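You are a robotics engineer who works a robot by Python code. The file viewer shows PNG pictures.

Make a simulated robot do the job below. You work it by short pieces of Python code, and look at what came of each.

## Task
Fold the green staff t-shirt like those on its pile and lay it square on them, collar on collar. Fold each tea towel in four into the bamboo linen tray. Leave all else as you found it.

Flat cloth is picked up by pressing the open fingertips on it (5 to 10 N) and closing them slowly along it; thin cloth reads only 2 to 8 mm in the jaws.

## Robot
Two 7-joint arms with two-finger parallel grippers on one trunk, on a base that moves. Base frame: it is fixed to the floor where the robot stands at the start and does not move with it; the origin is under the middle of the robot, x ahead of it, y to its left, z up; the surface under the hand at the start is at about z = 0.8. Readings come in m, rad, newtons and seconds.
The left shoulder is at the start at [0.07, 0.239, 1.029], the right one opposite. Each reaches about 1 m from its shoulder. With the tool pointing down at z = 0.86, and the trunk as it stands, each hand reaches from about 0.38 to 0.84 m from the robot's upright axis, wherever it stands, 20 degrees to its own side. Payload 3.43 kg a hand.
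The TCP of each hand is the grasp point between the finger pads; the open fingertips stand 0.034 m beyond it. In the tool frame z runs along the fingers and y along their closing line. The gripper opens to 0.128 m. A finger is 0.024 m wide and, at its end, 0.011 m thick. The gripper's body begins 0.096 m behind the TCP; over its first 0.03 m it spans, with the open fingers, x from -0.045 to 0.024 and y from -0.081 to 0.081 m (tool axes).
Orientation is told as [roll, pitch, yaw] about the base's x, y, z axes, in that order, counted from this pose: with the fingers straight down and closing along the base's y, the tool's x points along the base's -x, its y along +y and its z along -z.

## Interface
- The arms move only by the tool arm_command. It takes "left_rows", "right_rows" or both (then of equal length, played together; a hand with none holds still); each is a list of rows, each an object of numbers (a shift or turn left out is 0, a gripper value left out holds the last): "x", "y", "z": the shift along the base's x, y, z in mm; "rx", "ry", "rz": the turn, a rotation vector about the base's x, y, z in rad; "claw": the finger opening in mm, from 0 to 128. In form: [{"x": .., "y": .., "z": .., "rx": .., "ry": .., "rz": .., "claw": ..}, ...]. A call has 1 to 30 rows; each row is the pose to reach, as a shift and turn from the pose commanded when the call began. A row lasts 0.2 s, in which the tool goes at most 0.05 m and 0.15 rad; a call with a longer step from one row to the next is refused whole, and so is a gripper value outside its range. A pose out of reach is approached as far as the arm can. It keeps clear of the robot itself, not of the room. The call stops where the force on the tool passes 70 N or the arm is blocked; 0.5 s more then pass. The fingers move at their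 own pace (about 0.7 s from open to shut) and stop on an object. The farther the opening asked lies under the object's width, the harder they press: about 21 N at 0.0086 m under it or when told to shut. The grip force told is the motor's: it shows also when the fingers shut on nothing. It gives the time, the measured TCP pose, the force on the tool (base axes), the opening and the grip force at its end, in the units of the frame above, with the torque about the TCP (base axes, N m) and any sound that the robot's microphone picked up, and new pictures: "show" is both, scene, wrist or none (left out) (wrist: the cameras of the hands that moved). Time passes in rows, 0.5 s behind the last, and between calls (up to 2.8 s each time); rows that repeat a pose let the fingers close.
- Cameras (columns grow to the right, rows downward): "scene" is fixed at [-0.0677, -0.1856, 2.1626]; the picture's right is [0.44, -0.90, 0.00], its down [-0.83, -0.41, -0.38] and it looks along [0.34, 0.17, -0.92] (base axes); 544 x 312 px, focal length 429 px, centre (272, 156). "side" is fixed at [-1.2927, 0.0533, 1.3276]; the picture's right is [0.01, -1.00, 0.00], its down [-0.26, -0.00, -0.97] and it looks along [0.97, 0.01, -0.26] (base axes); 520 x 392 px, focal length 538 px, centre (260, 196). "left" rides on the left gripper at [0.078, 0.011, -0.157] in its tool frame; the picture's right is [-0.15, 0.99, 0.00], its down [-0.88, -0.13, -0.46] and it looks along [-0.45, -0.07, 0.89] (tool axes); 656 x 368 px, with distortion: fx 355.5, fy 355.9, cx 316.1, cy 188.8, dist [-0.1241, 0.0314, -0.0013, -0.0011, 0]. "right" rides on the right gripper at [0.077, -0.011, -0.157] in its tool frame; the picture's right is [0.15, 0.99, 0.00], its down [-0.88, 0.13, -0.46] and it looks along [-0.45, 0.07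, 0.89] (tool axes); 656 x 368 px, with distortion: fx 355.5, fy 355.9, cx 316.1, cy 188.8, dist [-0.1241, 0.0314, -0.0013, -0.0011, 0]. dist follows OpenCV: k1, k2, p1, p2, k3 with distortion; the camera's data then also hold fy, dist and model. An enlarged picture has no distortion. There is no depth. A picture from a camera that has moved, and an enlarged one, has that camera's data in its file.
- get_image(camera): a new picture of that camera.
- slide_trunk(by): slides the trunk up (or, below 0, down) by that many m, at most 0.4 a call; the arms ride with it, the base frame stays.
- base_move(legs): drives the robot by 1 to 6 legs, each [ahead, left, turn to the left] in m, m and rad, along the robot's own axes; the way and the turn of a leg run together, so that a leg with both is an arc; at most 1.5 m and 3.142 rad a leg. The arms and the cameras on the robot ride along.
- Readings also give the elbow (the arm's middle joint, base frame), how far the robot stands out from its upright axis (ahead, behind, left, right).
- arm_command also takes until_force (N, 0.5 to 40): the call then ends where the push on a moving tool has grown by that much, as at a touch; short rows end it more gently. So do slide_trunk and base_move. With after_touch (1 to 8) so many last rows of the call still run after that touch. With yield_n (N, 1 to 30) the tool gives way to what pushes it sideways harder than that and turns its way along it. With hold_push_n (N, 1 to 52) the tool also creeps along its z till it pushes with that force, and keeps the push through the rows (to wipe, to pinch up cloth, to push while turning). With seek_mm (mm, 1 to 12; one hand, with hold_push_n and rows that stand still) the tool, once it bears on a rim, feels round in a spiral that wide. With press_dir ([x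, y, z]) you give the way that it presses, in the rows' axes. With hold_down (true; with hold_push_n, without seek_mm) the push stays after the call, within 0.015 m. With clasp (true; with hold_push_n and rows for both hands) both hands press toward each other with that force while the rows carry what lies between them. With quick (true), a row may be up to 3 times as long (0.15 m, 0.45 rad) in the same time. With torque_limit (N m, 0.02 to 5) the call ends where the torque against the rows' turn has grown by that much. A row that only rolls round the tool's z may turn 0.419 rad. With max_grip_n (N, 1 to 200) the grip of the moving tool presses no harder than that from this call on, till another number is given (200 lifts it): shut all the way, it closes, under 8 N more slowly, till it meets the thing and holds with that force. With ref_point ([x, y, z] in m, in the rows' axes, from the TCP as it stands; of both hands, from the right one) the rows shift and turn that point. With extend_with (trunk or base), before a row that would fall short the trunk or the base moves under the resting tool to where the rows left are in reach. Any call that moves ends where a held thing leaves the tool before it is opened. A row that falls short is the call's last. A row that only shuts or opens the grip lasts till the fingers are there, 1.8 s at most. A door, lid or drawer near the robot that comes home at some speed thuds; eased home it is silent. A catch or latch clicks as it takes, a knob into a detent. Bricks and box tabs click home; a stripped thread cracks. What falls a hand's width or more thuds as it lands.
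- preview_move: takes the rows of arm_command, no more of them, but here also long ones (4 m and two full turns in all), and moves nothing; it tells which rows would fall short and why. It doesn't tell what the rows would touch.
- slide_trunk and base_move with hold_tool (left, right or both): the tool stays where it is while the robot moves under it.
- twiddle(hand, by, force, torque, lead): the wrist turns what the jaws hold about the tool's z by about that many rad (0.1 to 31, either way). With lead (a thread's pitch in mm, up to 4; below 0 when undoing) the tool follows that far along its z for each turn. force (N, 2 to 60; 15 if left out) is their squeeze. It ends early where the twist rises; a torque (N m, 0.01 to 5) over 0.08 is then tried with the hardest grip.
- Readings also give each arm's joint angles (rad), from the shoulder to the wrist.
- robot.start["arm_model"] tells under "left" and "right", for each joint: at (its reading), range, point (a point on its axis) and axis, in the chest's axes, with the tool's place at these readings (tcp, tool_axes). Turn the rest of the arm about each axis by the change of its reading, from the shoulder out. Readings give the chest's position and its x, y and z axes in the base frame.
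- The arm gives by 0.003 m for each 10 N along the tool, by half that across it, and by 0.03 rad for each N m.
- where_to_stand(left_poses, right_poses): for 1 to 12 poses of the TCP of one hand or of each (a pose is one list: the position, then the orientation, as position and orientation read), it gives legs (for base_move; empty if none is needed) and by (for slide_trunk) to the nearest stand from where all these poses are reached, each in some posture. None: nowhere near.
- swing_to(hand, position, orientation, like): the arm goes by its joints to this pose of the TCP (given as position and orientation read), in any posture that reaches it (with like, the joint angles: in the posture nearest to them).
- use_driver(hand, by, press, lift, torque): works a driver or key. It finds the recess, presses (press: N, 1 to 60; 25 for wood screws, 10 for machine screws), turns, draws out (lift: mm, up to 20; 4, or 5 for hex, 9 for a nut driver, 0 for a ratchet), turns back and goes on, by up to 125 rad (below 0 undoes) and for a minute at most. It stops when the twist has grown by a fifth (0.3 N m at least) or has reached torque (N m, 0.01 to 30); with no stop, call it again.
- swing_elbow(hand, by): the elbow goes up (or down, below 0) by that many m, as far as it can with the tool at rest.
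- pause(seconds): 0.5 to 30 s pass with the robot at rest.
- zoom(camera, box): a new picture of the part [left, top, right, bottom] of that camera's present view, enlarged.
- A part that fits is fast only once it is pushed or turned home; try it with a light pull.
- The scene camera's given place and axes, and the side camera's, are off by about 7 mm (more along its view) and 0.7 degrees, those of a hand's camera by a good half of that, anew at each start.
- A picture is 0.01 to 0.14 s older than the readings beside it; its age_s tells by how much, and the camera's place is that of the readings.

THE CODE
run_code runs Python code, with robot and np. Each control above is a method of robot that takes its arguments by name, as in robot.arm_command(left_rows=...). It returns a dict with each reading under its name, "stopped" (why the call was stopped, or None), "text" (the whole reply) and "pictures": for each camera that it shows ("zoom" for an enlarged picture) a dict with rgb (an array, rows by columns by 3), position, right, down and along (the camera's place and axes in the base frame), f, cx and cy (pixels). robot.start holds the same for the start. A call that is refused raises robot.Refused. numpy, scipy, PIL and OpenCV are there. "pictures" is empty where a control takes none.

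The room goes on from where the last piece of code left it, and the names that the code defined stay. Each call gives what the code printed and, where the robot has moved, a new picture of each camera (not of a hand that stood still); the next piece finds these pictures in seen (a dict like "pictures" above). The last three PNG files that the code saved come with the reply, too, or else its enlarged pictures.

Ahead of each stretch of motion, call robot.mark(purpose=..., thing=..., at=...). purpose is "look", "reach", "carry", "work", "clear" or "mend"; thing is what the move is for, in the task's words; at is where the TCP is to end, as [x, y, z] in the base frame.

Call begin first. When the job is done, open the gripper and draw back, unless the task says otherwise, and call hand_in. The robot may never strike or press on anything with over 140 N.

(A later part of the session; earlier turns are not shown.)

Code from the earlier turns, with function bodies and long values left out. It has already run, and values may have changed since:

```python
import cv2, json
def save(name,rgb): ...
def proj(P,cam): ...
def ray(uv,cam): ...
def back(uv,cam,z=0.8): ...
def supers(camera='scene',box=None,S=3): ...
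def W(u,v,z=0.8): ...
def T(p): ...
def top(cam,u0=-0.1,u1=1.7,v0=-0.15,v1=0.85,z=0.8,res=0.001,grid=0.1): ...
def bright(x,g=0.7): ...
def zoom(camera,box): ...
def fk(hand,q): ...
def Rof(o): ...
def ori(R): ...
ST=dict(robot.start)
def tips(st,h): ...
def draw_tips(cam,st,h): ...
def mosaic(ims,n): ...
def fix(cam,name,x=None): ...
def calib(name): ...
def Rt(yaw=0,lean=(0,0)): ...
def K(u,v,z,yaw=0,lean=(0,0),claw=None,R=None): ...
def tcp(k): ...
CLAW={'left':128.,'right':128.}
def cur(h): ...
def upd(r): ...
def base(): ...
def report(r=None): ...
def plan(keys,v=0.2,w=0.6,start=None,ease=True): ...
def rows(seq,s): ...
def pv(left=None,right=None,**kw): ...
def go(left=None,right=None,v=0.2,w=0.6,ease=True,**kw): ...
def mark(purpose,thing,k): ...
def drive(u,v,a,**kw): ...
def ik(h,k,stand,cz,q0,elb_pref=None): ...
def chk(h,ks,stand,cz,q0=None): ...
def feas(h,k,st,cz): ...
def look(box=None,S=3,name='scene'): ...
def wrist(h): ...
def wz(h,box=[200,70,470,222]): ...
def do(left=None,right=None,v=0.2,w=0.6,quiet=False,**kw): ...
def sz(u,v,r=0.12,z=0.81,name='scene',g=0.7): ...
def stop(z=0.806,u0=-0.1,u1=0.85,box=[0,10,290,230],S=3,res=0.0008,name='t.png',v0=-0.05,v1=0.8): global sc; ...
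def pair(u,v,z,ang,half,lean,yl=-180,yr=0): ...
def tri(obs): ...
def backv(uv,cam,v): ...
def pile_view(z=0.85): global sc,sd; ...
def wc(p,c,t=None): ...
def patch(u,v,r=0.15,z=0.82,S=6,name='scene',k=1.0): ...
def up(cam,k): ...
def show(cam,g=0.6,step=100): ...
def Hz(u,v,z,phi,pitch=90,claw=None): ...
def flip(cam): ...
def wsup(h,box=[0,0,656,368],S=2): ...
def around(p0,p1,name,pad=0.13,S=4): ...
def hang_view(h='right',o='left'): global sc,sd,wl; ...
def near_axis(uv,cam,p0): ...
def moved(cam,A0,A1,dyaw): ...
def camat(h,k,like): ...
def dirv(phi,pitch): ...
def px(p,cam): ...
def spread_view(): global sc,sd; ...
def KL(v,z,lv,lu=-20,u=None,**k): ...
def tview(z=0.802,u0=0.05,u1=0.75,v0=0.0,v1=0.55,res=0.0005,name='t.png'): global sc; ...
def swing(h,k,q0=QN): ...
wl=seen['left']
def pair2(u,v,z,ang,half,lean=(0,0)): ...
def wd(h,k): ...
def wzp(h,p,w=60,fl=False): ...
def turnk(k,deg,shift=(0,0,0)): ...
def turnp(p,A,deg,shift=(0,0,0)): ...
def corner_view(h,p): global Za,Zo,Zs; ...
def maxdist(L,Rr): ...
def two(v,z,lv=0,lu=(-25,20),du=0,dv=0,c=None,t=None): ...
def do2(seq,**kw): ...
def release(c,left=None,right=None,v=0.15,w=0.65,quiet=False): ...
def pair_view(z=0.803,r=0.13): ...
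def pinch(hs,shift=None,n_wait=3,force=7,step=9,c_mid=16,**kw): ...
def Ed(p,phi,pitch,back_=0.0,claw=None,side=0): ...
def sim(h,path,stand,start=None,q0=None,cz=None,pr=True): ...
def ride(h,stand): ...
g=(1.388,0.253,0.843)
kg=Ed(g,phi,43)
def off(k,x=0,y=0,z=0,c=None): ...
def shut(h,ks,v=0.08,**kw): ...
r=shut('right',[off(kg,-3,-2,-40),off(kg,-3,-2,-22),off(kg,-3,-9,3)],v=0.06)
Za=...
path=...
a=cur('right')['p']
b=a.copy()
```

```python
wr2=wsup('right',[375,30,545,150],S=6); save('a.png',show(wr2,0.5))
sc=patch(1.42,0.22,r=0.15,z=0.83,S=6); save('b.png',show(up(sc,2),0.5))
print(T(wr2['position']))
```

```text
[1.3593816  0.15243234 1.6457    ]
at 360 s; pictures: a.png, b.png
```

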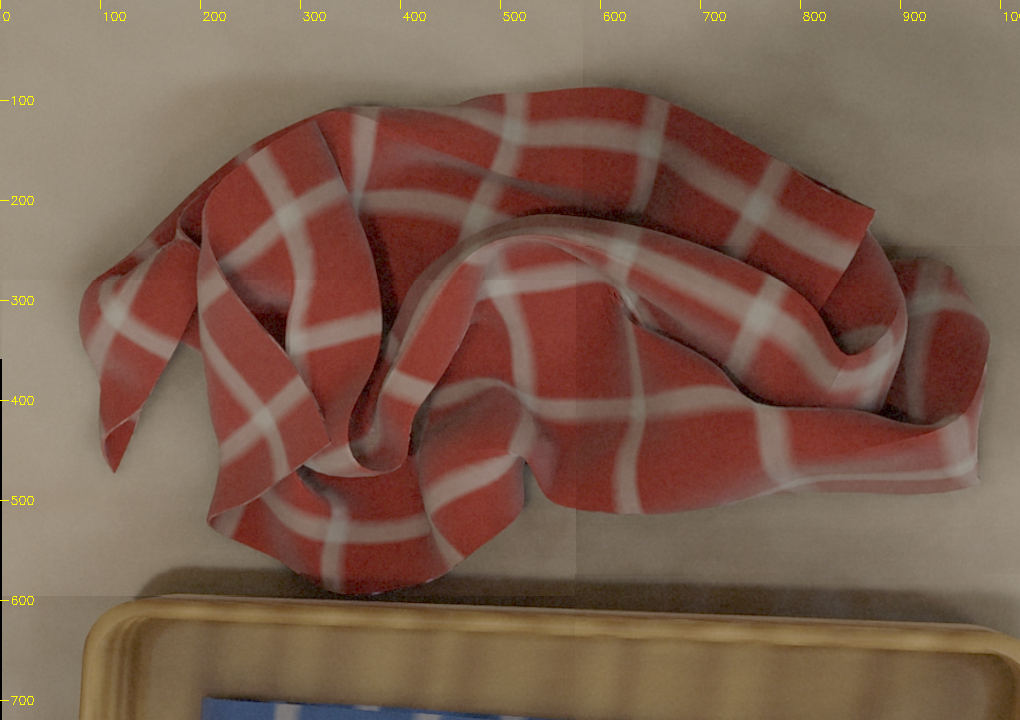

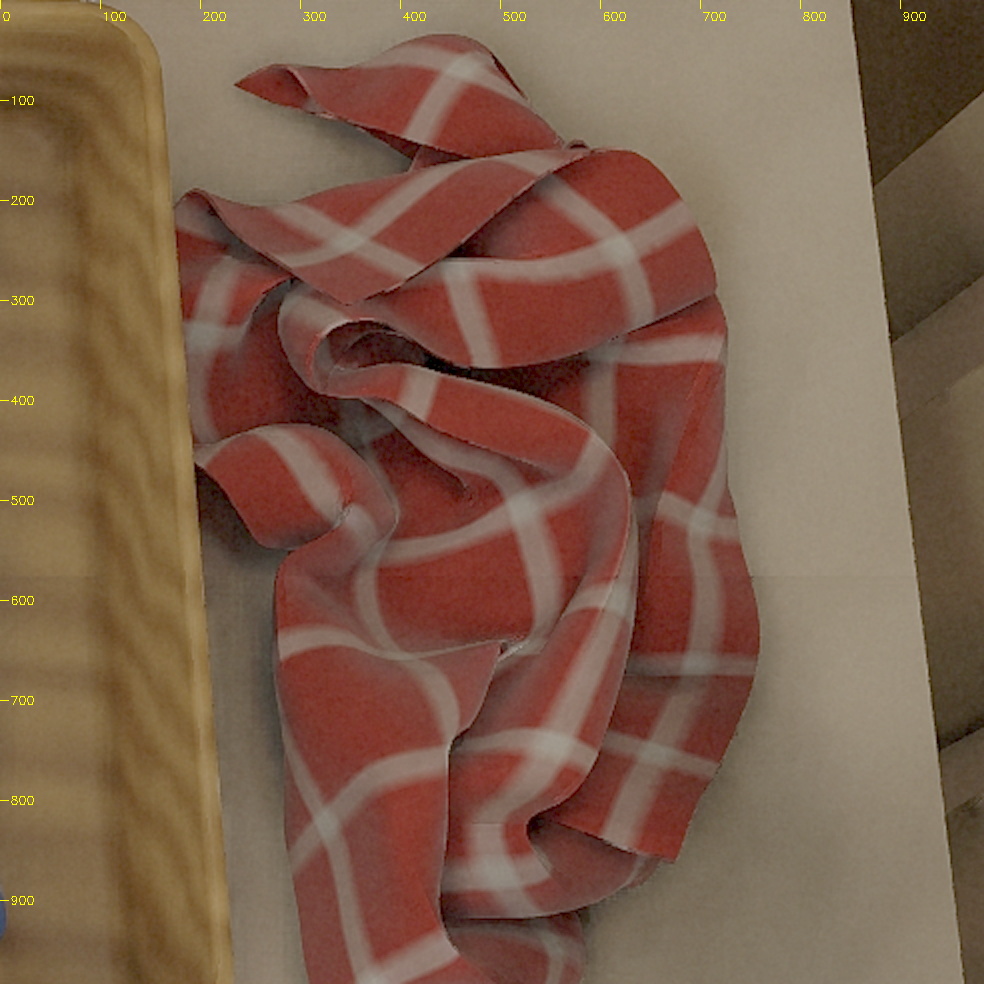

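```python
p,e=tri([(np.array((330,442)),wr2),(np.array((174,152)),sc)]); print(T(p).round(3),e)
for i in range(2): Zl=wzp('left',p,50,True); Zd=sz(*T(p)[:2],r=0.1,z=0.85,name='side')
save('a.png',mosaic([show(Zl,0.5),show(Zd,0.5)],2)); print(px(p,Zl),px(p,Zd))
```

```text
[1.38  0.27  0.837] [array([-5.2,  3.6]), array([2.4, 2.8])]
(np.int64(313), np.int64(189)) (np.int64(260), np.int64(239))
at 360 s; pictures: a.png
```

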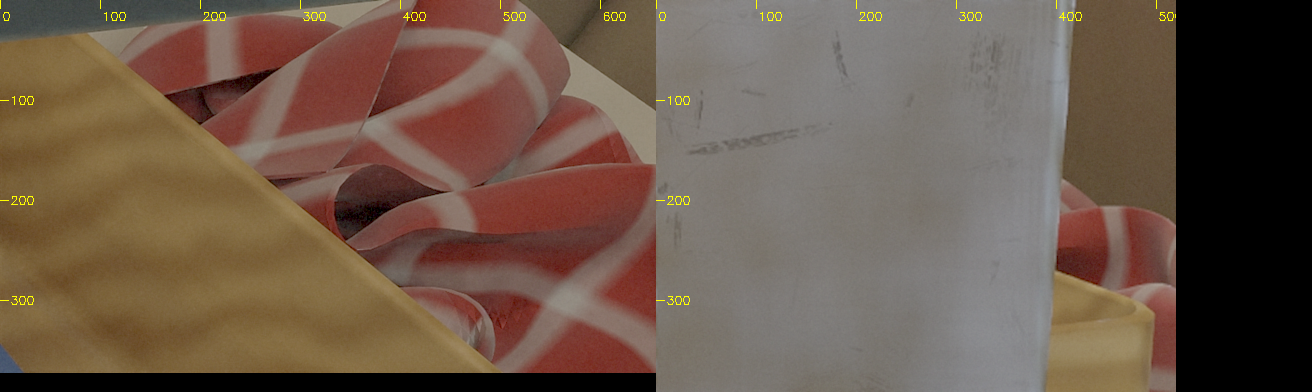

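```python
for n,a,b in [('tip',(113,472),(118,42)),('curl1',(105,432),(143,33)),('curl2',(141,415),(157,55)),('cross',(118,318),(230,34)),('hem',(172,352),(211,68))]:
    p,e=tri([(np.array(a),wr2),(np.array(b),sc)]); print(n,T(p).round(3),e, T(back(np.array(a),wr2,0.805)).round(3))
gp=K(1.385,0.343,0.802,yaw=95,lean=(-20,-2))
pv(right=[K(1.37,0.32,1.0,yaw=95,lean=(-20,-10),claw=50),gp]); print(wd('right',gp))
print(ST['stands out'])
```

```text
tip [1.369 0.357 0.794] [array([-3.7,  2.2]), array([1.5, 2.2])] [1.369 0.353 0.805]
curl1 [1.383 0.362 0.797] [array([-6.2,  3.9]), array([2.6, 3.7])] [1.384 0.357 0.805]
curl2 [1.39  0.348 0.798] [array([-5.8,  3.7]), array([2.5, 3.4])] [1.391 0.344 0.805]
cross [1.424 0.354 0.82 ] [array([-5.5,  3.7]), array([2.4, 3.2])] [1.427 0.356 0.805]
hem [1.412 0.333 0.818] [array([-4.5,  3.1]), array([2. , 2.6])] [1.414 0.334 0.805]
18 rows: right hand would fall short: row 18 (row 18: the arm is stretched; short by 0.006 m and 0.0 rad; the last pose is in reach with the trunk moved by -0.05 m; with extend_with the robot looks for a place from which the rows are in reach)
0.725
[0.7, 0.3, 0.39, 0.61]
at 360 s; pictures: scene, side
```

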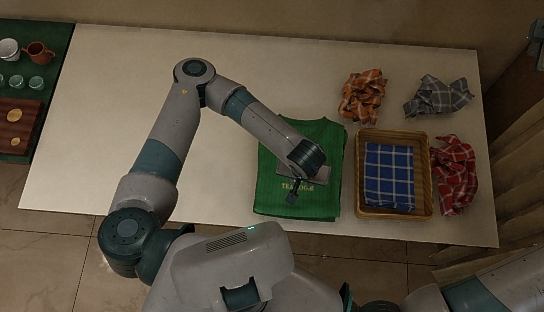

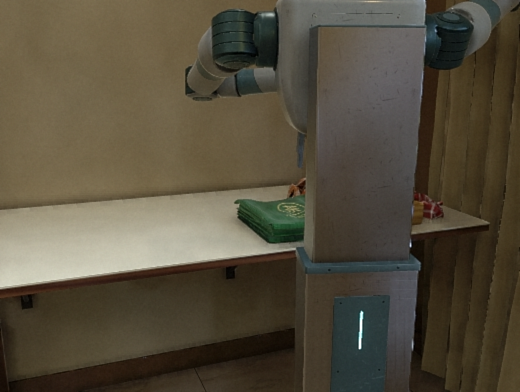

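```python
gp=K(1.384,0.352,0.802,yaw=90,lean=(-15,0))
mark('mend','red tea towel',gp)
r=drive(0.80,-0.26,-15.6); print(np.round(base(),3), r.get('stopped'))
do(right=[K(1.36,0.335,1.1,yaw=88,lean=(-15,-8),claw=34),off(gp,0,0,-55,34)],v=0.25)
for i in range(2): Za=wzp('right',W(1.384,0.352,0.805),100); Zs=sz(1.385,0.34,r=0.1,z=0.81)
save('a.png',mosaic([show(Za),show(Zs)],2)); save('b.png',top(Za,1.34,1.44,0.31,0.39,z=0.803,res=0.00015,grid=0.01))
```

```text
[  0.803  -0.253 -15.771] None
15 rows: every row is in reach
  > right joints allow a turn about the tool's z of: [4.363, -1.745]
left tip [0.9105 0.1489 1.0206] zdir [-0.    0.14 -0.99] ydir [-0.99  0.16  0.02] gap 0.0382 grip 0.0 F [-0.4  0.1  0.3] elb [0.63 0.29 1.27] q [ 1.31  0.26 -1.6   2.24  1.2  -1.74  2.07]
right tip [1.3688 0.3534 0.8539] zdir [ 0.26 -0.   -0.97] ydir [-0. -1.  0.] gap 0.0347 grip 0.1 F [-5.  -0.6  1.3] elb [1.34 0.04 1.25] q [ 1.25  0.55 -1.7   1.03  1.21 -1.24 -1.23]
base [  0.803  -0.253 -15.771] chest z 1.3779 t 366.0
at 366 s; pictures: scene, right, left, side, a.png, b.png
```

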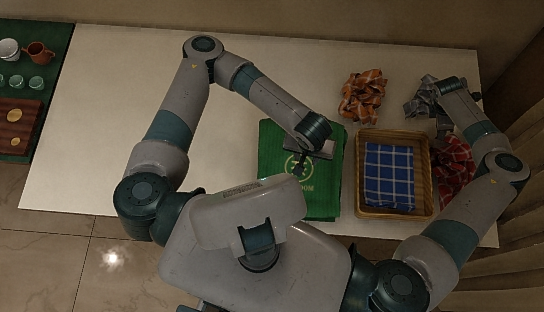

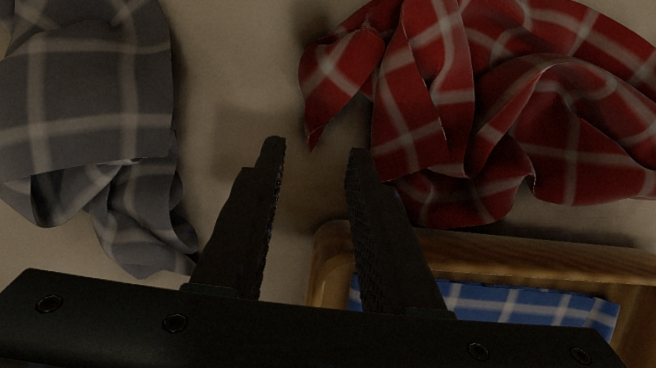

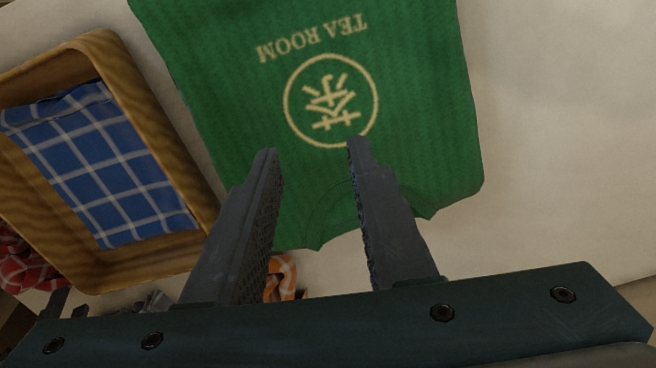

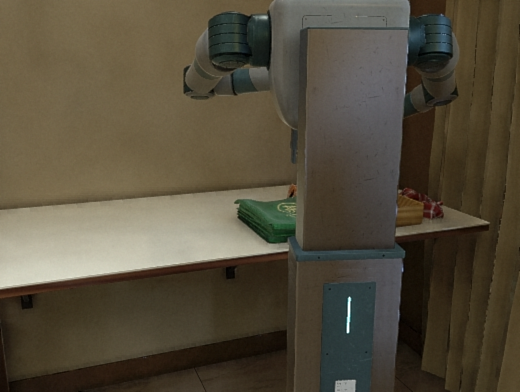

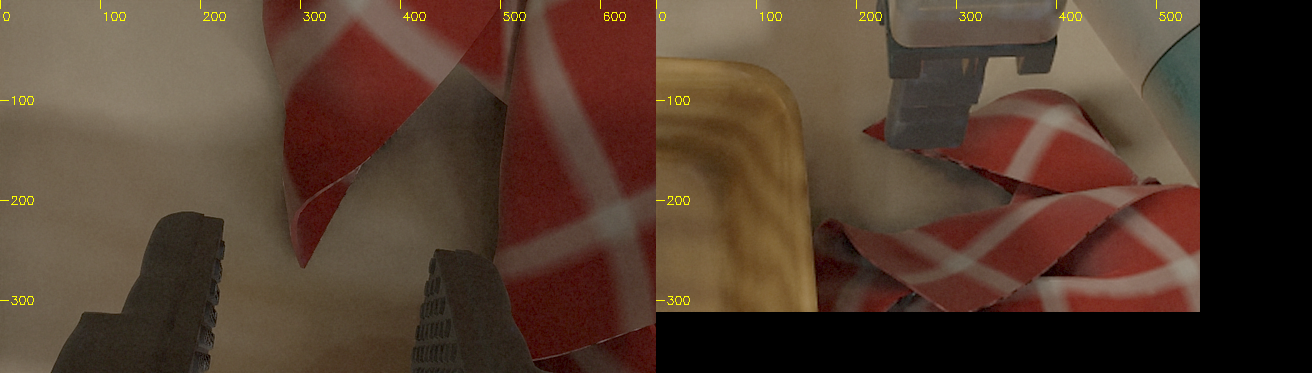

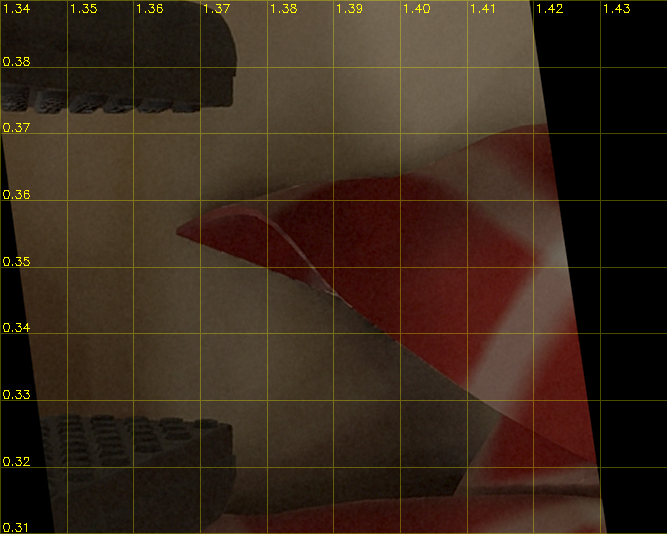

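```python
gp=K(1.384,0.352,0.806,yaw=90,lean=(-12,0),claw=34)
mark('mend','red tea towel',gp)
do(right=[gp],v=0.1,quiet=True)
r=pinch(['right'],force=5,n_wait=3); report(r)
for i in range(2): Za=wzp('right',W(1.384,0.352,0.805),100)
save('a.png',show(Za))
```

```text
4 rows: every row is in reach
  > right joints allow a turn about the tool's z of: [4.538, -1.571]
left tip [0.9105 0.1489 1.0207] zdir [ 0.    0.14 -0.99] ydir [-0.99  0.16  0.02] gap 0.0382 grip 0.0 F [-0.7  0.8 -0.3] elb [0.63 0.29 1.27] q [ 1.31  0.26 -1.6   2.24  1.2  -1.74  2.07]
right tip [1.3845 0.3529 0.803 ] zdir [ 0.21 -0.   -0.98] ydir [ 0.01 -1.    0.  ] gap 0.0024 grip 20.9 F [-5.6  0.4  3.6] elb [1.32 0.04 1.22] q [ 1.16  0.49 -1.66  0.82  1.26 -1.14 -1.4 ]
base [  0.803  -0.253 -15.771] chest z 1.3779 t 370.4
at 370 s; pictures: scene, right, side, a.png
```

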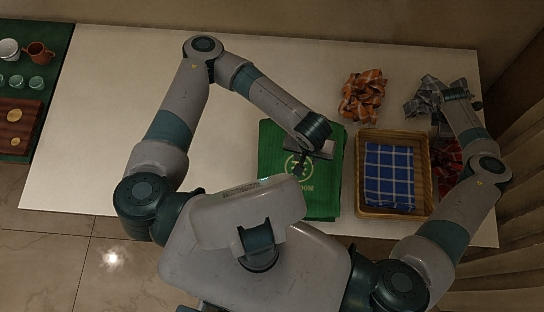

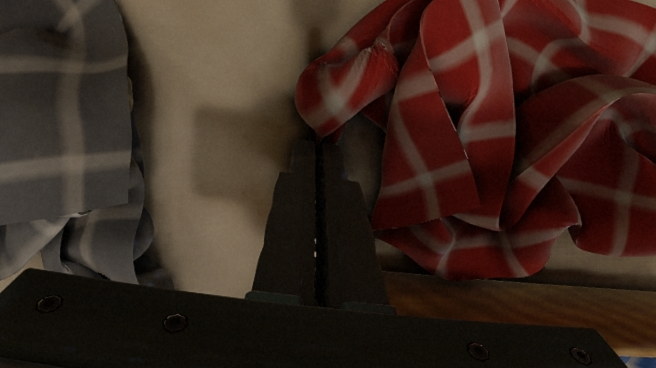

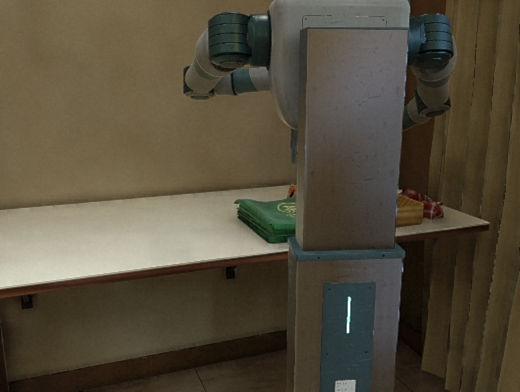

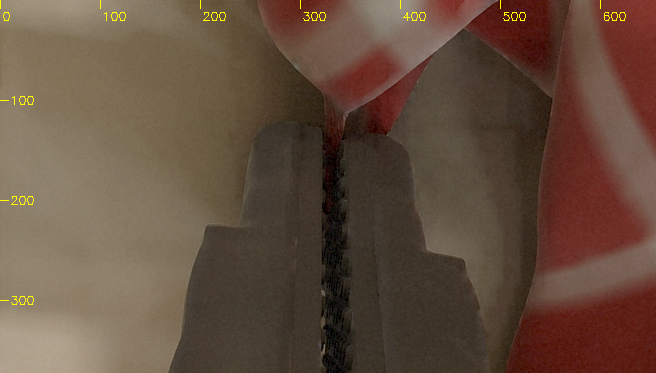

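```python
path=[K(1.39,0.34,0.88,yaw=90,lean=(-14,-5)),K(1.41,0.28,1.08,yaw=88,lean=(-15,-15)),K(1.40,0.26,1.3,yaw=84,lean=(-18,-22)),K(1.36,0.27,1.46,yaw=80,lean=(-18,-25))]
sim('right',path,base())
mark('carry','red tea towel',path[-1])
do(right=path,v=0.2)
a=cur('right')['p']; b=a.copy(); b[2]=0.82
save('a.png',show(around(a,b,'scene',S=4))); save('b.png',show(around(a,b,'side',S=3,pad=0.15)))
```

```text
(np.float64(0.8033300660475008), np.float64(-0.25319470113751985), np.float64(-15.77076733961386)) n 18 err 0.000 dq 0.21 |q6|min 1.16 elbow u 1.33..1.46 zmin 1.23 end [ 2.02  0.89 -1.35  1.67  1.42 -1.88 -0.97]
18 rows: every row is in reach
  > right joints allow a turn about the tool's z of: [3.84, -1.92]
left tip [0.911  0.1489 1.0207] zdir [-0.    0.14 -0.99] ydir [-0.99  0.16  0.02] gap 0.0382 grip 0.0 F [-0.4  0.1  0.2] elb [0.63 0.29 1.27] q [ 1.31  0.26 -1.6   2.24  1.2  -1.74  2.07]
right tip [1.3602 0.2688 1.4596] zdir [ 0.3   0.42 -0.86] ydir [-0.1  -0.88 -0.46] gap 0.0024 grip 20.7 F [-5.3 -1.6 -0.2] elb [ 1.43 -0.1   1.52] q [ 2.08  0.91 -1.42  1.7   1.46 -1.84 -0.95]
base [  0.803  -0.253 -15.771] chest z 1.3776 t 375.3
at 378 s; pictures: scene, right, side, a.png, b.png
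```

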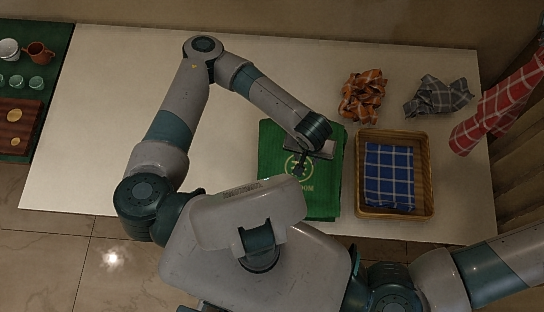

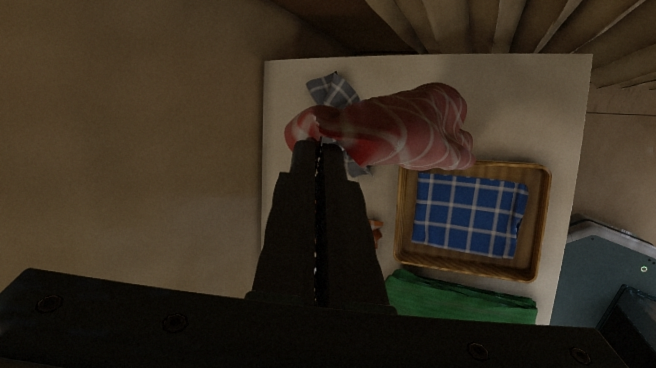

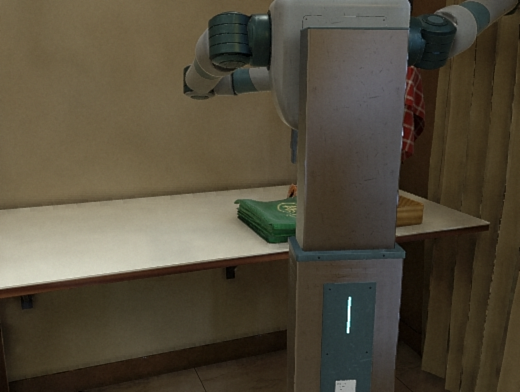

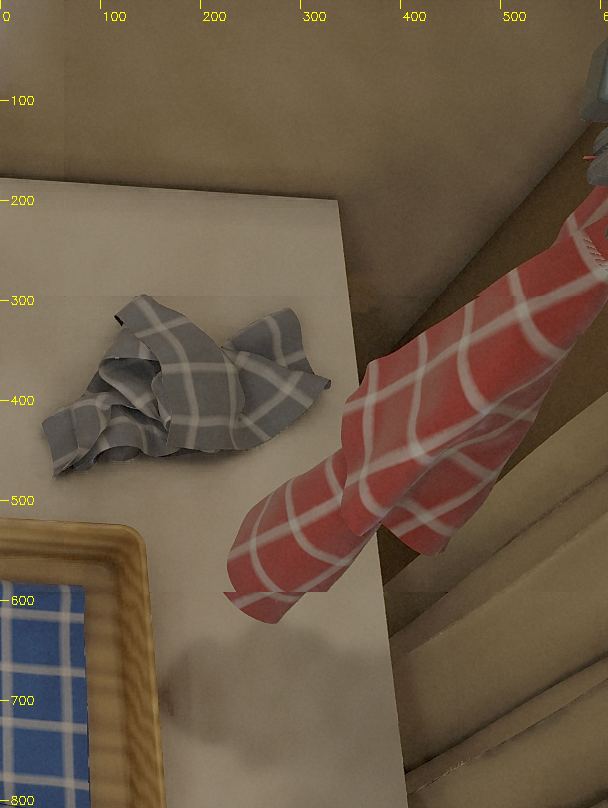

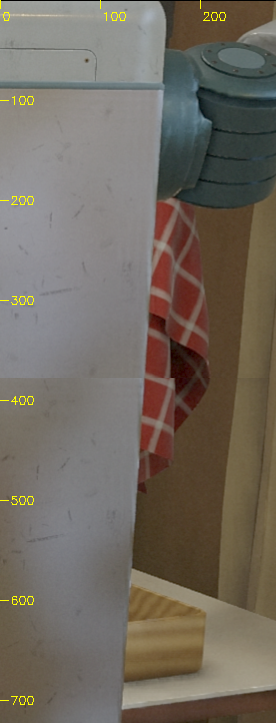

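```python
kR=K(0.45,0.42,1.45,yaw=90,lean=(0,-25))
mark('carry','red tea towel',kR)
r=drive(0.42,-0.30,0); print(np.round(base(),3), r.get('stopped'))
L=[Hz(0.39,0.17,1.0,84,50,38),Hz(0.36,0.23,1.02,72,103,38)]; R_=[K(0.62,0.40,1.455,yaw=93,lean=(-6,-27)),kR]
sim('left',L,base()); sim('right',R_,base())
do(L,R_,v=0.2,w=0.7)
hang_view('right','left'); hang_view('right','left')
```

```text
[ 0.416 -0.3   -0.244] None
(np.float64(0.41619431803156287), np.float64(-0.30033271772859227), np.float64(-0.24361109156854913)) n 16 err 0.000 dq 0.30 |q6|min 1.74 elbow u 0.06..0.12 zmin 1.17 end [ 1.1   0.34 -2.47  1.98 -1.04 -1.96  2.12]
(np.float64(0.41619431803156287), np.float64(-0.30033271772859227), np.float64(-0.24361109156854913)) n 11 err 0.000 dq 0.07 |q6|min 1.73 elbow u 0.72..0.97 zmin 1.53 end [ 2.    0.21 -1.4   1.25  1.52 -1.73 -0.54]
14 rows: every row is in reach
  > left joints allow a turn about the tool's z of: [5.061, -1.047]
  > right joints allow a turn about the tool's z of: [3.491, -2.443]
left tip [0.3583 0.2296 1.02  ] zdir [0.31 0.93 0.22] ydir [-0.95  0.31  0.  ] gap 0.0382 grip 0.0 F [-2.4 -1.9 -0.7] elb [0.02 0.09 1.14] q [ 1.    0.45 -2.31  2.   -1.15 -1.82  2.02]
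right tip [0.4495 0.4204 1.4499] zdir [-0.    0.43 -0.9 ] ydir [ 0.   -0.9  -0.43] gap 0.0024 grip 20.8 F [-4.4 -2.6 -0.8] elb [0.73 0.14 1.58] q [ 2.05  0.23 -1.45  1.29  1.57 -1.7  -0.52]
base [ 0.416 -0.3   -0.244] chest z 1.378 t 386.9
at 388 s; pictures: scene, right, left, side, a.png
```

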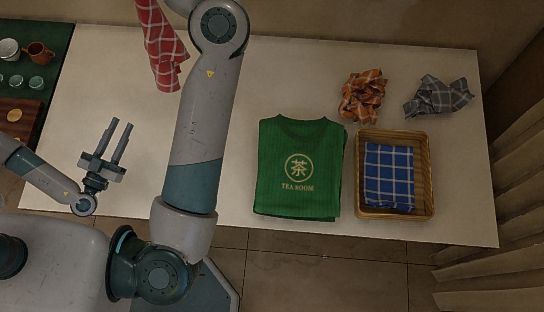

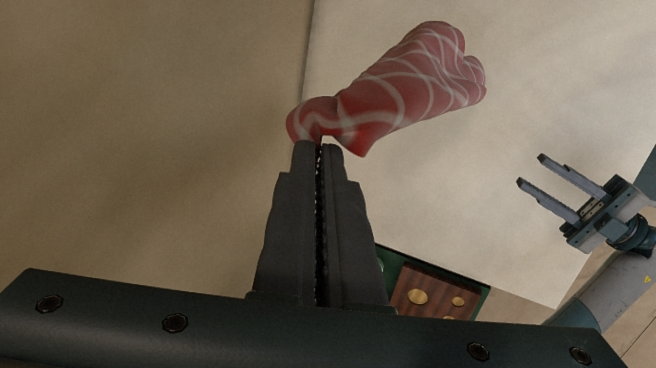

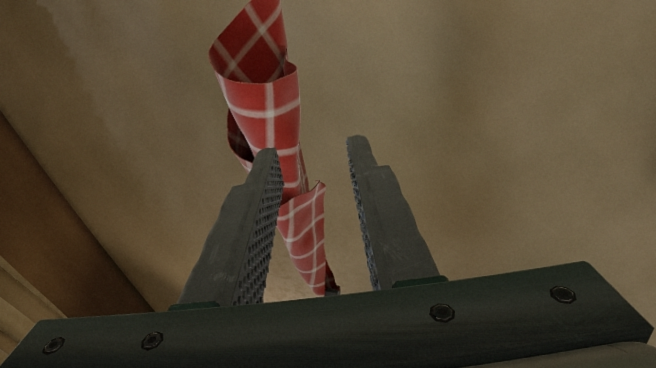

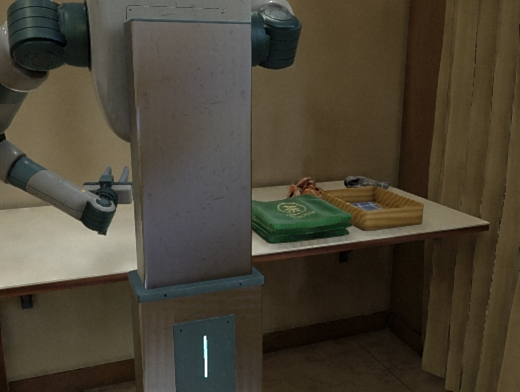

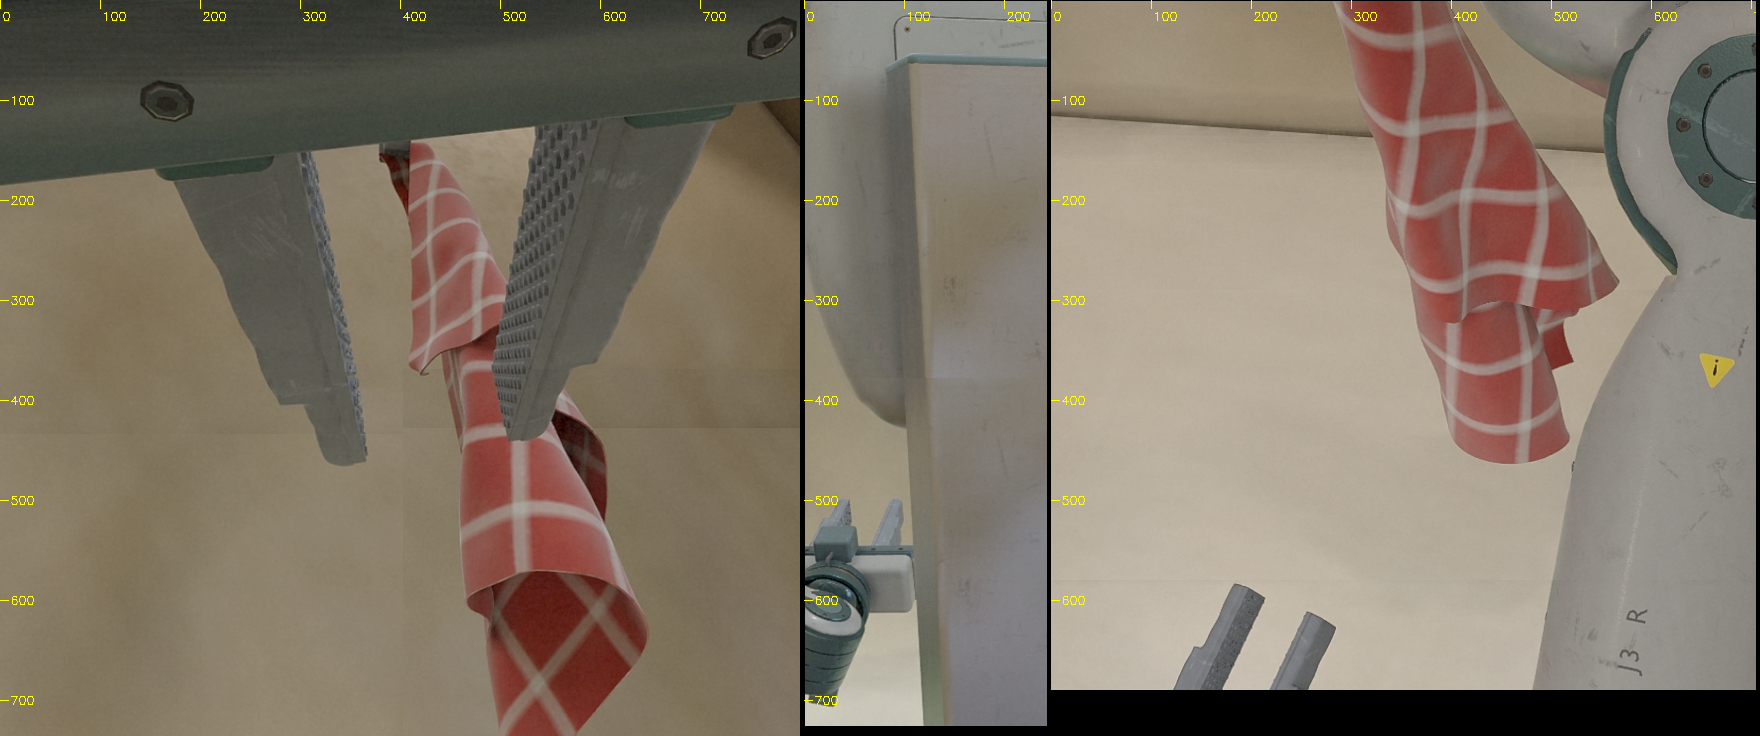

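```python
p,e=tri([(np.array((425,374)),wl),(np.array((400,322)),sc)]); print(T(p).round(3),e, np.linalg.norm(p-cur('right')['p']))
corner_view('left',p)
for i in range(2): Zt=wzp('right',cur('right')['p'],110)
save('b.png',show(Zt))
```

```text
[0.44  0.363 1.142] [array([42.8, 14.8]), array([-44.9, -15.1])] 0.3133167653788955
(np.int64(326), np.int64(186)) (np.int64(276), np.int64(159)) (np.int64(317), np.int64(197))
at 388 s; pictures: a.png, b.png
```

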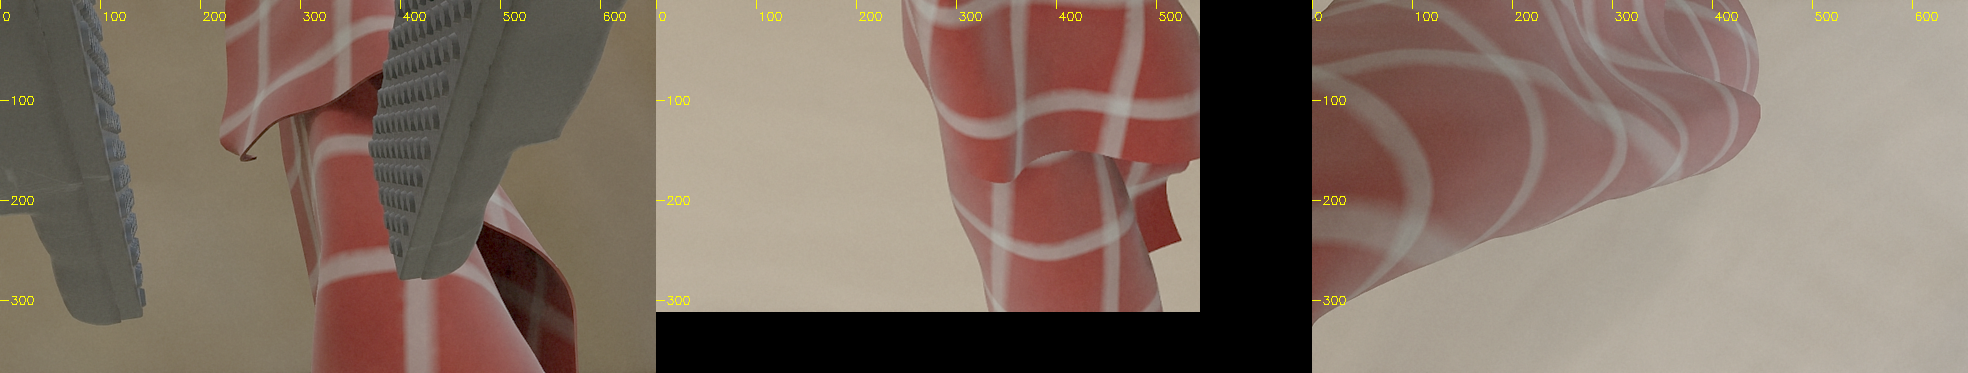

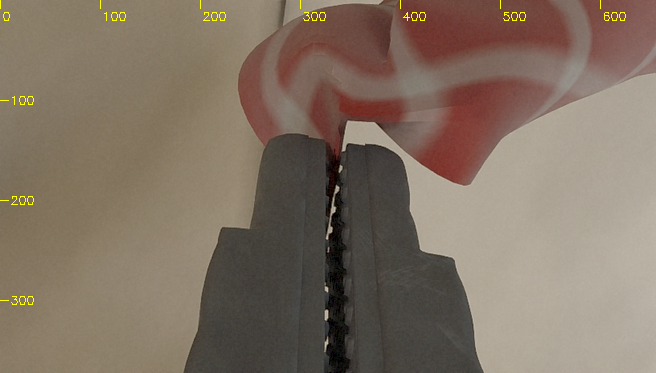

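```python
wl=flip(wsup('left',[180,0,400,310],S=4)); wr=wsup('right',[270,10,500,180],S=4)
save('a.png',show(wl,0.55)); save('b.png',show(wr,0.55))
sc=look(box=[120,0,210,105],S=6); save('c.png',show(up(sc,1.5),0.6))
```

```text
at 388 s; pictures: a.png, b.png, c.png
```

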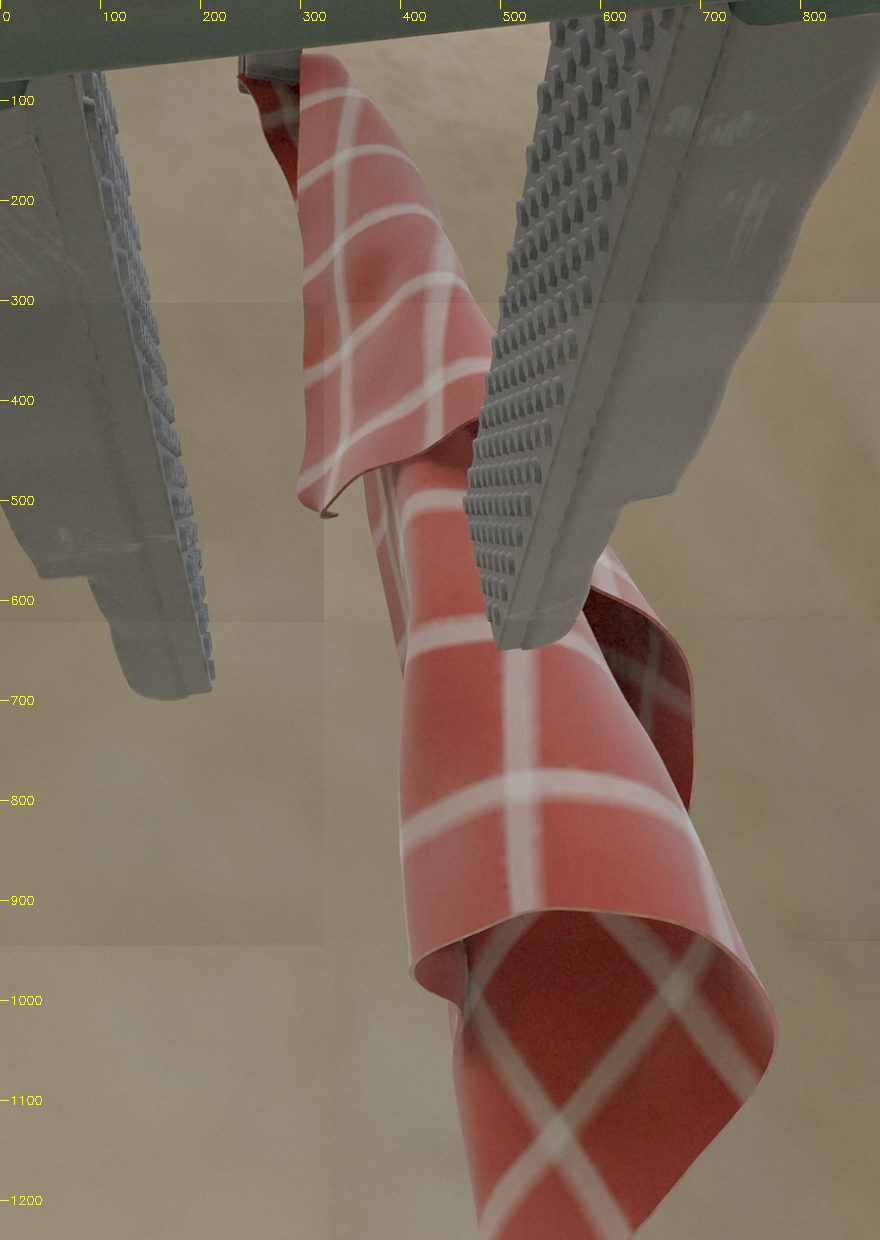

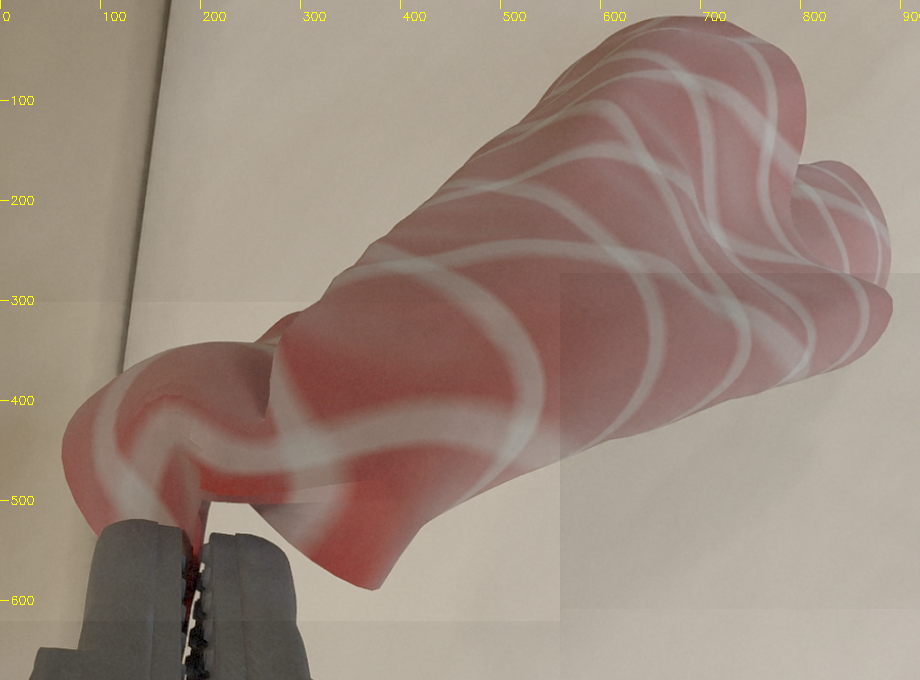

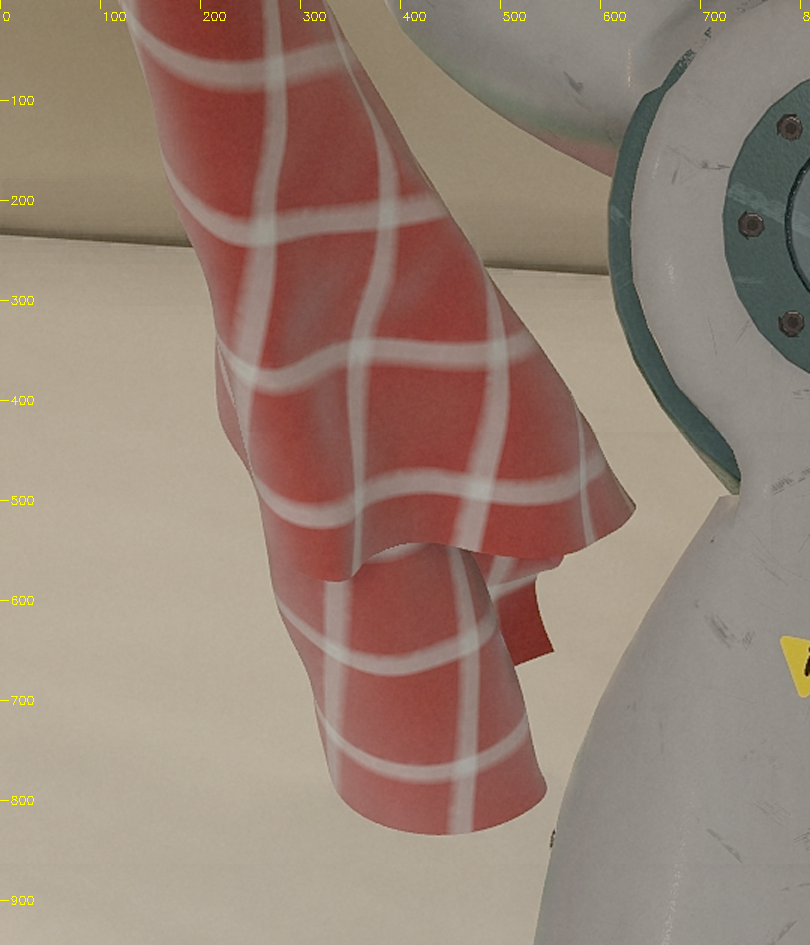

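```python
k=1.5
for n,a,b in [('s2end',(437,447),(355,572)),('s2x6',(433,385),(359,497)),('s2x5',(440,278),(360,350)),('s1x5',(345,348),(243,375)),('s1x4',(341,248),(260,232)),('s1x3',(341,160),(274,73))]:
    p,e=tri([(np.array(a),wl),(np.array(b)/k,sc)]); print(n,T(p).round(3),e)
for n,uv in[('s1end',(325,510)),('corner',(338,515)),('s1x6',(343,447)),('sil',(298,497))]:
    print(n,[ (T(back(np.array(uv),wl,z)).round(3).tolist(), (np.array(px(back(np.array(uv),wl,z),sc))*k).tolist()) for z in(1.14,1.16,1.18)])
```

```text
s2end [0.464 0.35  1.164] [array([55.3, 18. ]), array([-35.6, -14.3])]
s2x6 [0.472 0.356 1.196] [array([53.2, 17.8]), array([-37.6, -14.6])]
s2x5 [0.488 0.364 1.257] [array([43.1, 15.2]), array([-36. , -13.5])]
s1x5 [0.447 0.372 1.227] [array([33.8, 13.4]), array([-27. ,  -8.4])]
s1x4 [0.461 0.38  1.285] [array([43.1, 17.9]), array([-40.2, -11.6])]
s1x3 [0.476 0.386 1.345] [array([48.7, 21.1]), array([-52.6, -14.5])]
s1end [([0.409, 0.348, 1.14], [147.0, 589.5]), ([0.418, 0.371, 1.16], [172.5, 492.0]), ([0.428, 0.395, 1.18], [199.5, 393.0])]
corner [([0.413, 0.35, 1.14], [160.5, 585.0]), ([0.423, 0.373, 1.16], [187.5, 489.0]), ([0.433, 0.397, 1.18], [216.0, 390.0])]
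s1x6 [([0.406, 0.323, 1.14], [123.0, 655.5]), ([0.416, 0.344, 1.16], [147.0, 564.0]), ([0.425, 0.365, 1.18], [171.0, 471.0])]
sil [([0.4, 0.344, 1.14], [115.5, 598.5]), ([0.409, 0.367, 1.16], [139.5, 502.5]), ([0.417, 0.389, 1.18], [163.5, 405.0])]
at 388 s; pictures: none, as the robot has not moved
```

```python
c=cur('left')
s2=patch(0.36,0.23,r=0.08,z=1.02,S=6); im=show(s2)
for sy in(-1,1):
    for sx in(-1,1):
        for th in(0,0.011):
            q=px(c['p']+c['R']@np.array([sx*0.012,sy*(0.0191+th),0]),s2); cv2.circle(im,(int(q[0]),int(q[1])),2,(255,0,0),-1)
save('a.png',cv2.resize(im,None,fx=2,fy=2))
ims=[]
for i in range(3): ims.append(show(flip(zoom('left',[180,0,420,300])),0.55)[:, :]); 
save('b.png',mosaic(ims,3)); print(ST['time_s'])
```

```text
386.9
at 388 s; pictures: a.png, b.png
```

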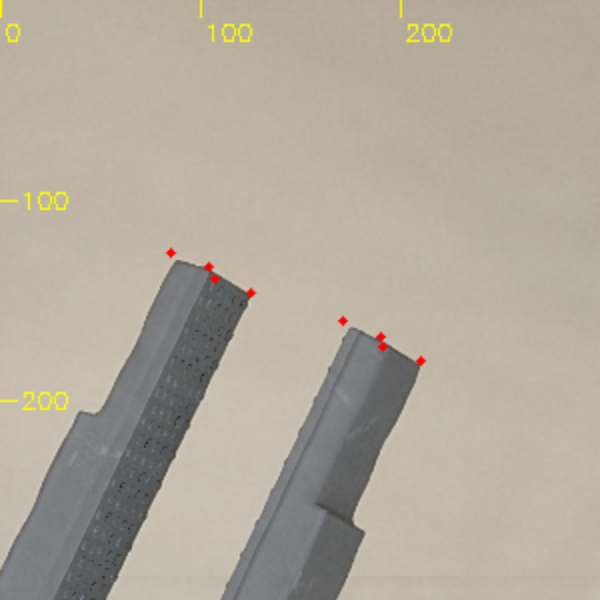

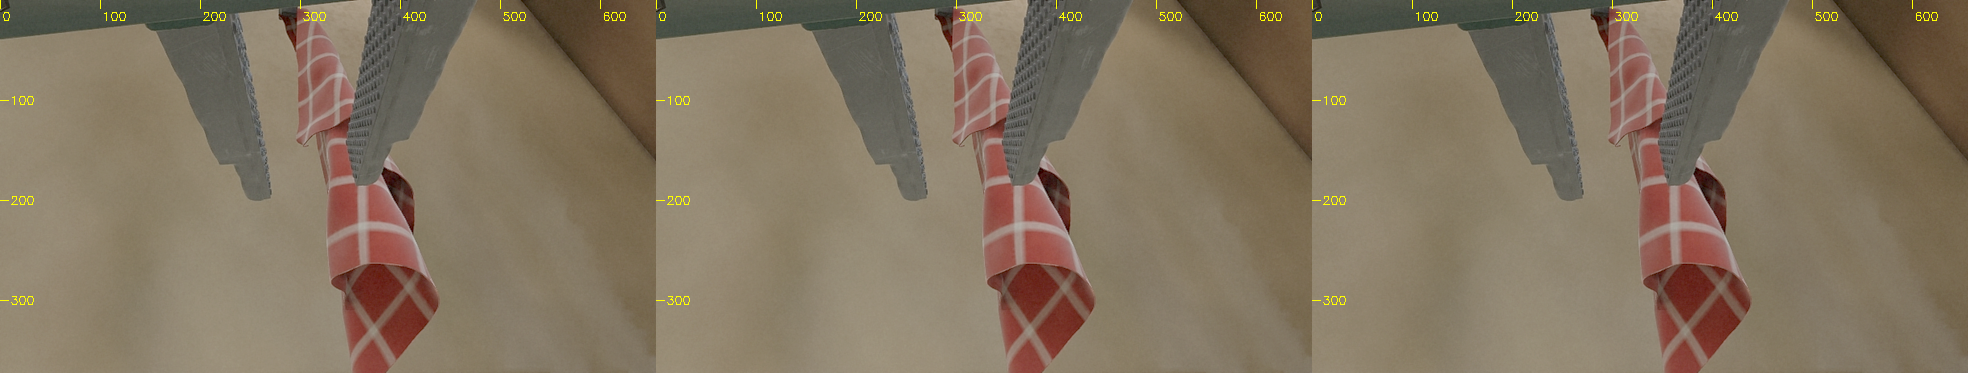

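```python
A_=[(349,95),(341,160),(341,248),(345,348),(343,447),(440,278),(433,385),(437,447),(325,510),(338,515),(527,910),(519,783),(518,635)]
B_=[(274,73),(260,232),(243,375),(385,215),(360,350),(359,497),(495,355),(482,492),(355,572),(462,550),(218,410),(460,832),(463,765),(468,635),(335,790),(337,745),(336,645)]
for a in A_:
    o=[]
    for b in B_:
        p,e=tri([(np.array(a),wl),(np.array(b)/1.5,sc)])
        if np.linalg.norm(e[1])<14: o.append((b,T(p).round(3).tolist(),round(float(e[1][0]),0)))
    print(a,o)
```

```text
(349, 95) []
(341, 160) []
(341, 248) []
(345, 348) []
(343, 447) [((274, 73), [0.463, 0.451, 1.262], 1.0), ((260, 232), [0.452, 0.419, 1.23], -8.0), ((218, 410), [0.436, 0.381, 1.193], -9.0)]
(440, 278) [((260, 232), [0.48, 0.378, 1.281], 4.0), ((243, 375), [0.468, 0.353, 1.249], -3.0), ((218, 410), [0.461, 0.346, 1.24], 1.0)]
(433, 385) [((243, 375), [0.461, 0.373, 1.22], 8.0), ((218, 410), [0.454, 0.364, 1.212], 12.0)]
(437, 447) [((385, 215), [0.491, 0.423, 1.238], -8.0)]
(325, 510) [((274, 73), [0.456, 0.467, 1.243], 4.0), ((260, 232), [0.446, 0.433, 1.212], -5.0), ((243, 375), [0.436, 0.402, 1.184], -12.0), ((218, 410), [0.43, 0.392, 1.177], -7.0)]
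(338, 515) [((274, 73), [0.459, 0.467, 1.242], 10.0), ((260, 232), [0.448, 0.433, 1.211], 0.0), ((243, 375), [0.438, 0.402, 1.183], -7.0), ((218, 410), [0.432, 0.392, 1.176], -2.0)]
(527, 910) [((482, 492), [0.486, 0.441, 1.069], 4.0), ((462, 550), [0.479, 0.424, 1.06], 1.0), ((335, 790), [0.439, 0.347, 1.026], -1.0), ((337, 745), [0.443, 0.359, 1.032], 5.0)]
(519, 783) [((495, 355), [0.501, 0.458, 1.121], 8.0), ((482, 492), [0.49, 0.423, 1.099], -7.0), ((462, 550), [0.483, 0.407, 1.09], -10.0), ((335, 790), [0.443, 0.336, 1.049], -9.0), ((337, 745), [0.447, 0.347, 1.057], -4.0), ((336, 645), [0.453, 0.372, 1.073], 10.0)]
(518, 635) [((495, 355), [0.508, 0.432, 1.161], -5.0), ((355, 572), [0.468, 0.372, 1.12], 4.0), ((336, 645), [0.459, 0.354, 1.106], 0.0)]
at 388 s; pictures: none, as the robot has not moved
```

```python
R_=[K(0.45,0.425,1.42,yaw=30,lean=(0,-22)),K(0.45,0.43,1.39,yaw=-25,lean=(0,-22)),K(0.45,0.43,1.36,yaw=-75,lean=(0,-22))]
L=[Hz(0.38,0.235,1.025,75,103,38),Hz(0.40,0.245,1.03,78,103,38),Hz(0.42,0.26,1.03,80,103,38)]
sim('left',L,base()); sim('right',R_,base())
mark('work','red tea towel',R_[-1])
do(L,R_,v=0.2,w=0.68)
hang_view('right','left'); hang_view('right','left')
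```

```text
(np.float64(0.41619431803156287), np.float64(-0.30033271772859227), np.float64(-0.24361109156854913)) n 3 err 0.000 dq 0.06 |q6|min 1.85 elbow u 0.04..0.09 zmin 1.12 end [ 0.96  0.27 -2.16  1.88 -0.99 -1.87  1.93]
(np.float64(0.41619431803156287), np.float64(-0.30033271772859227), np.float64(-0.24361109156854913)) n 26 err 0.000 dq 0.12 |q6|min 1.63 elbow u 0.72..0.73 zmin 1.52 end [ 1.91  0.24 -1.49  1.33  1.51 -1.63  2.39]
23 rows: every row is in reach
  > left joints allow a turn about the tool's z of: [4.887, -1.222]
  > right joints allow a turn about the tool's z of: [0.524, -5.411]
left tip [0.42   0.2603 1.0295] zdir [0.17 0.96 0.22] ydir [-0.99  0.17  0.  ] gap 0.0382 grip 0.0 F [-3.  -1.6 -0.5] elb [0.06 0.06 1.08] q [ 0.8   0.35 -1.94  1.89 -1.14 -1.7   1.8 ]
right tip [0.4507 0.4295 1.3598] zdir [-0.    0.38 -0.93] ydir [-0.26  0.9   0.36] gap 0.0025 grip 21.0 F [ 4.3  1.2 -1.5] elb [0.74 0.16 1.52] q [ 1.91  0.26 -1.47  1.37  1.51 -1.64  2.42]
base [ 0.416 -0.3   -0.244] chest z 1.3776 t 393.3
at 396 s; pictures: scene, right, left, side, a.png
```

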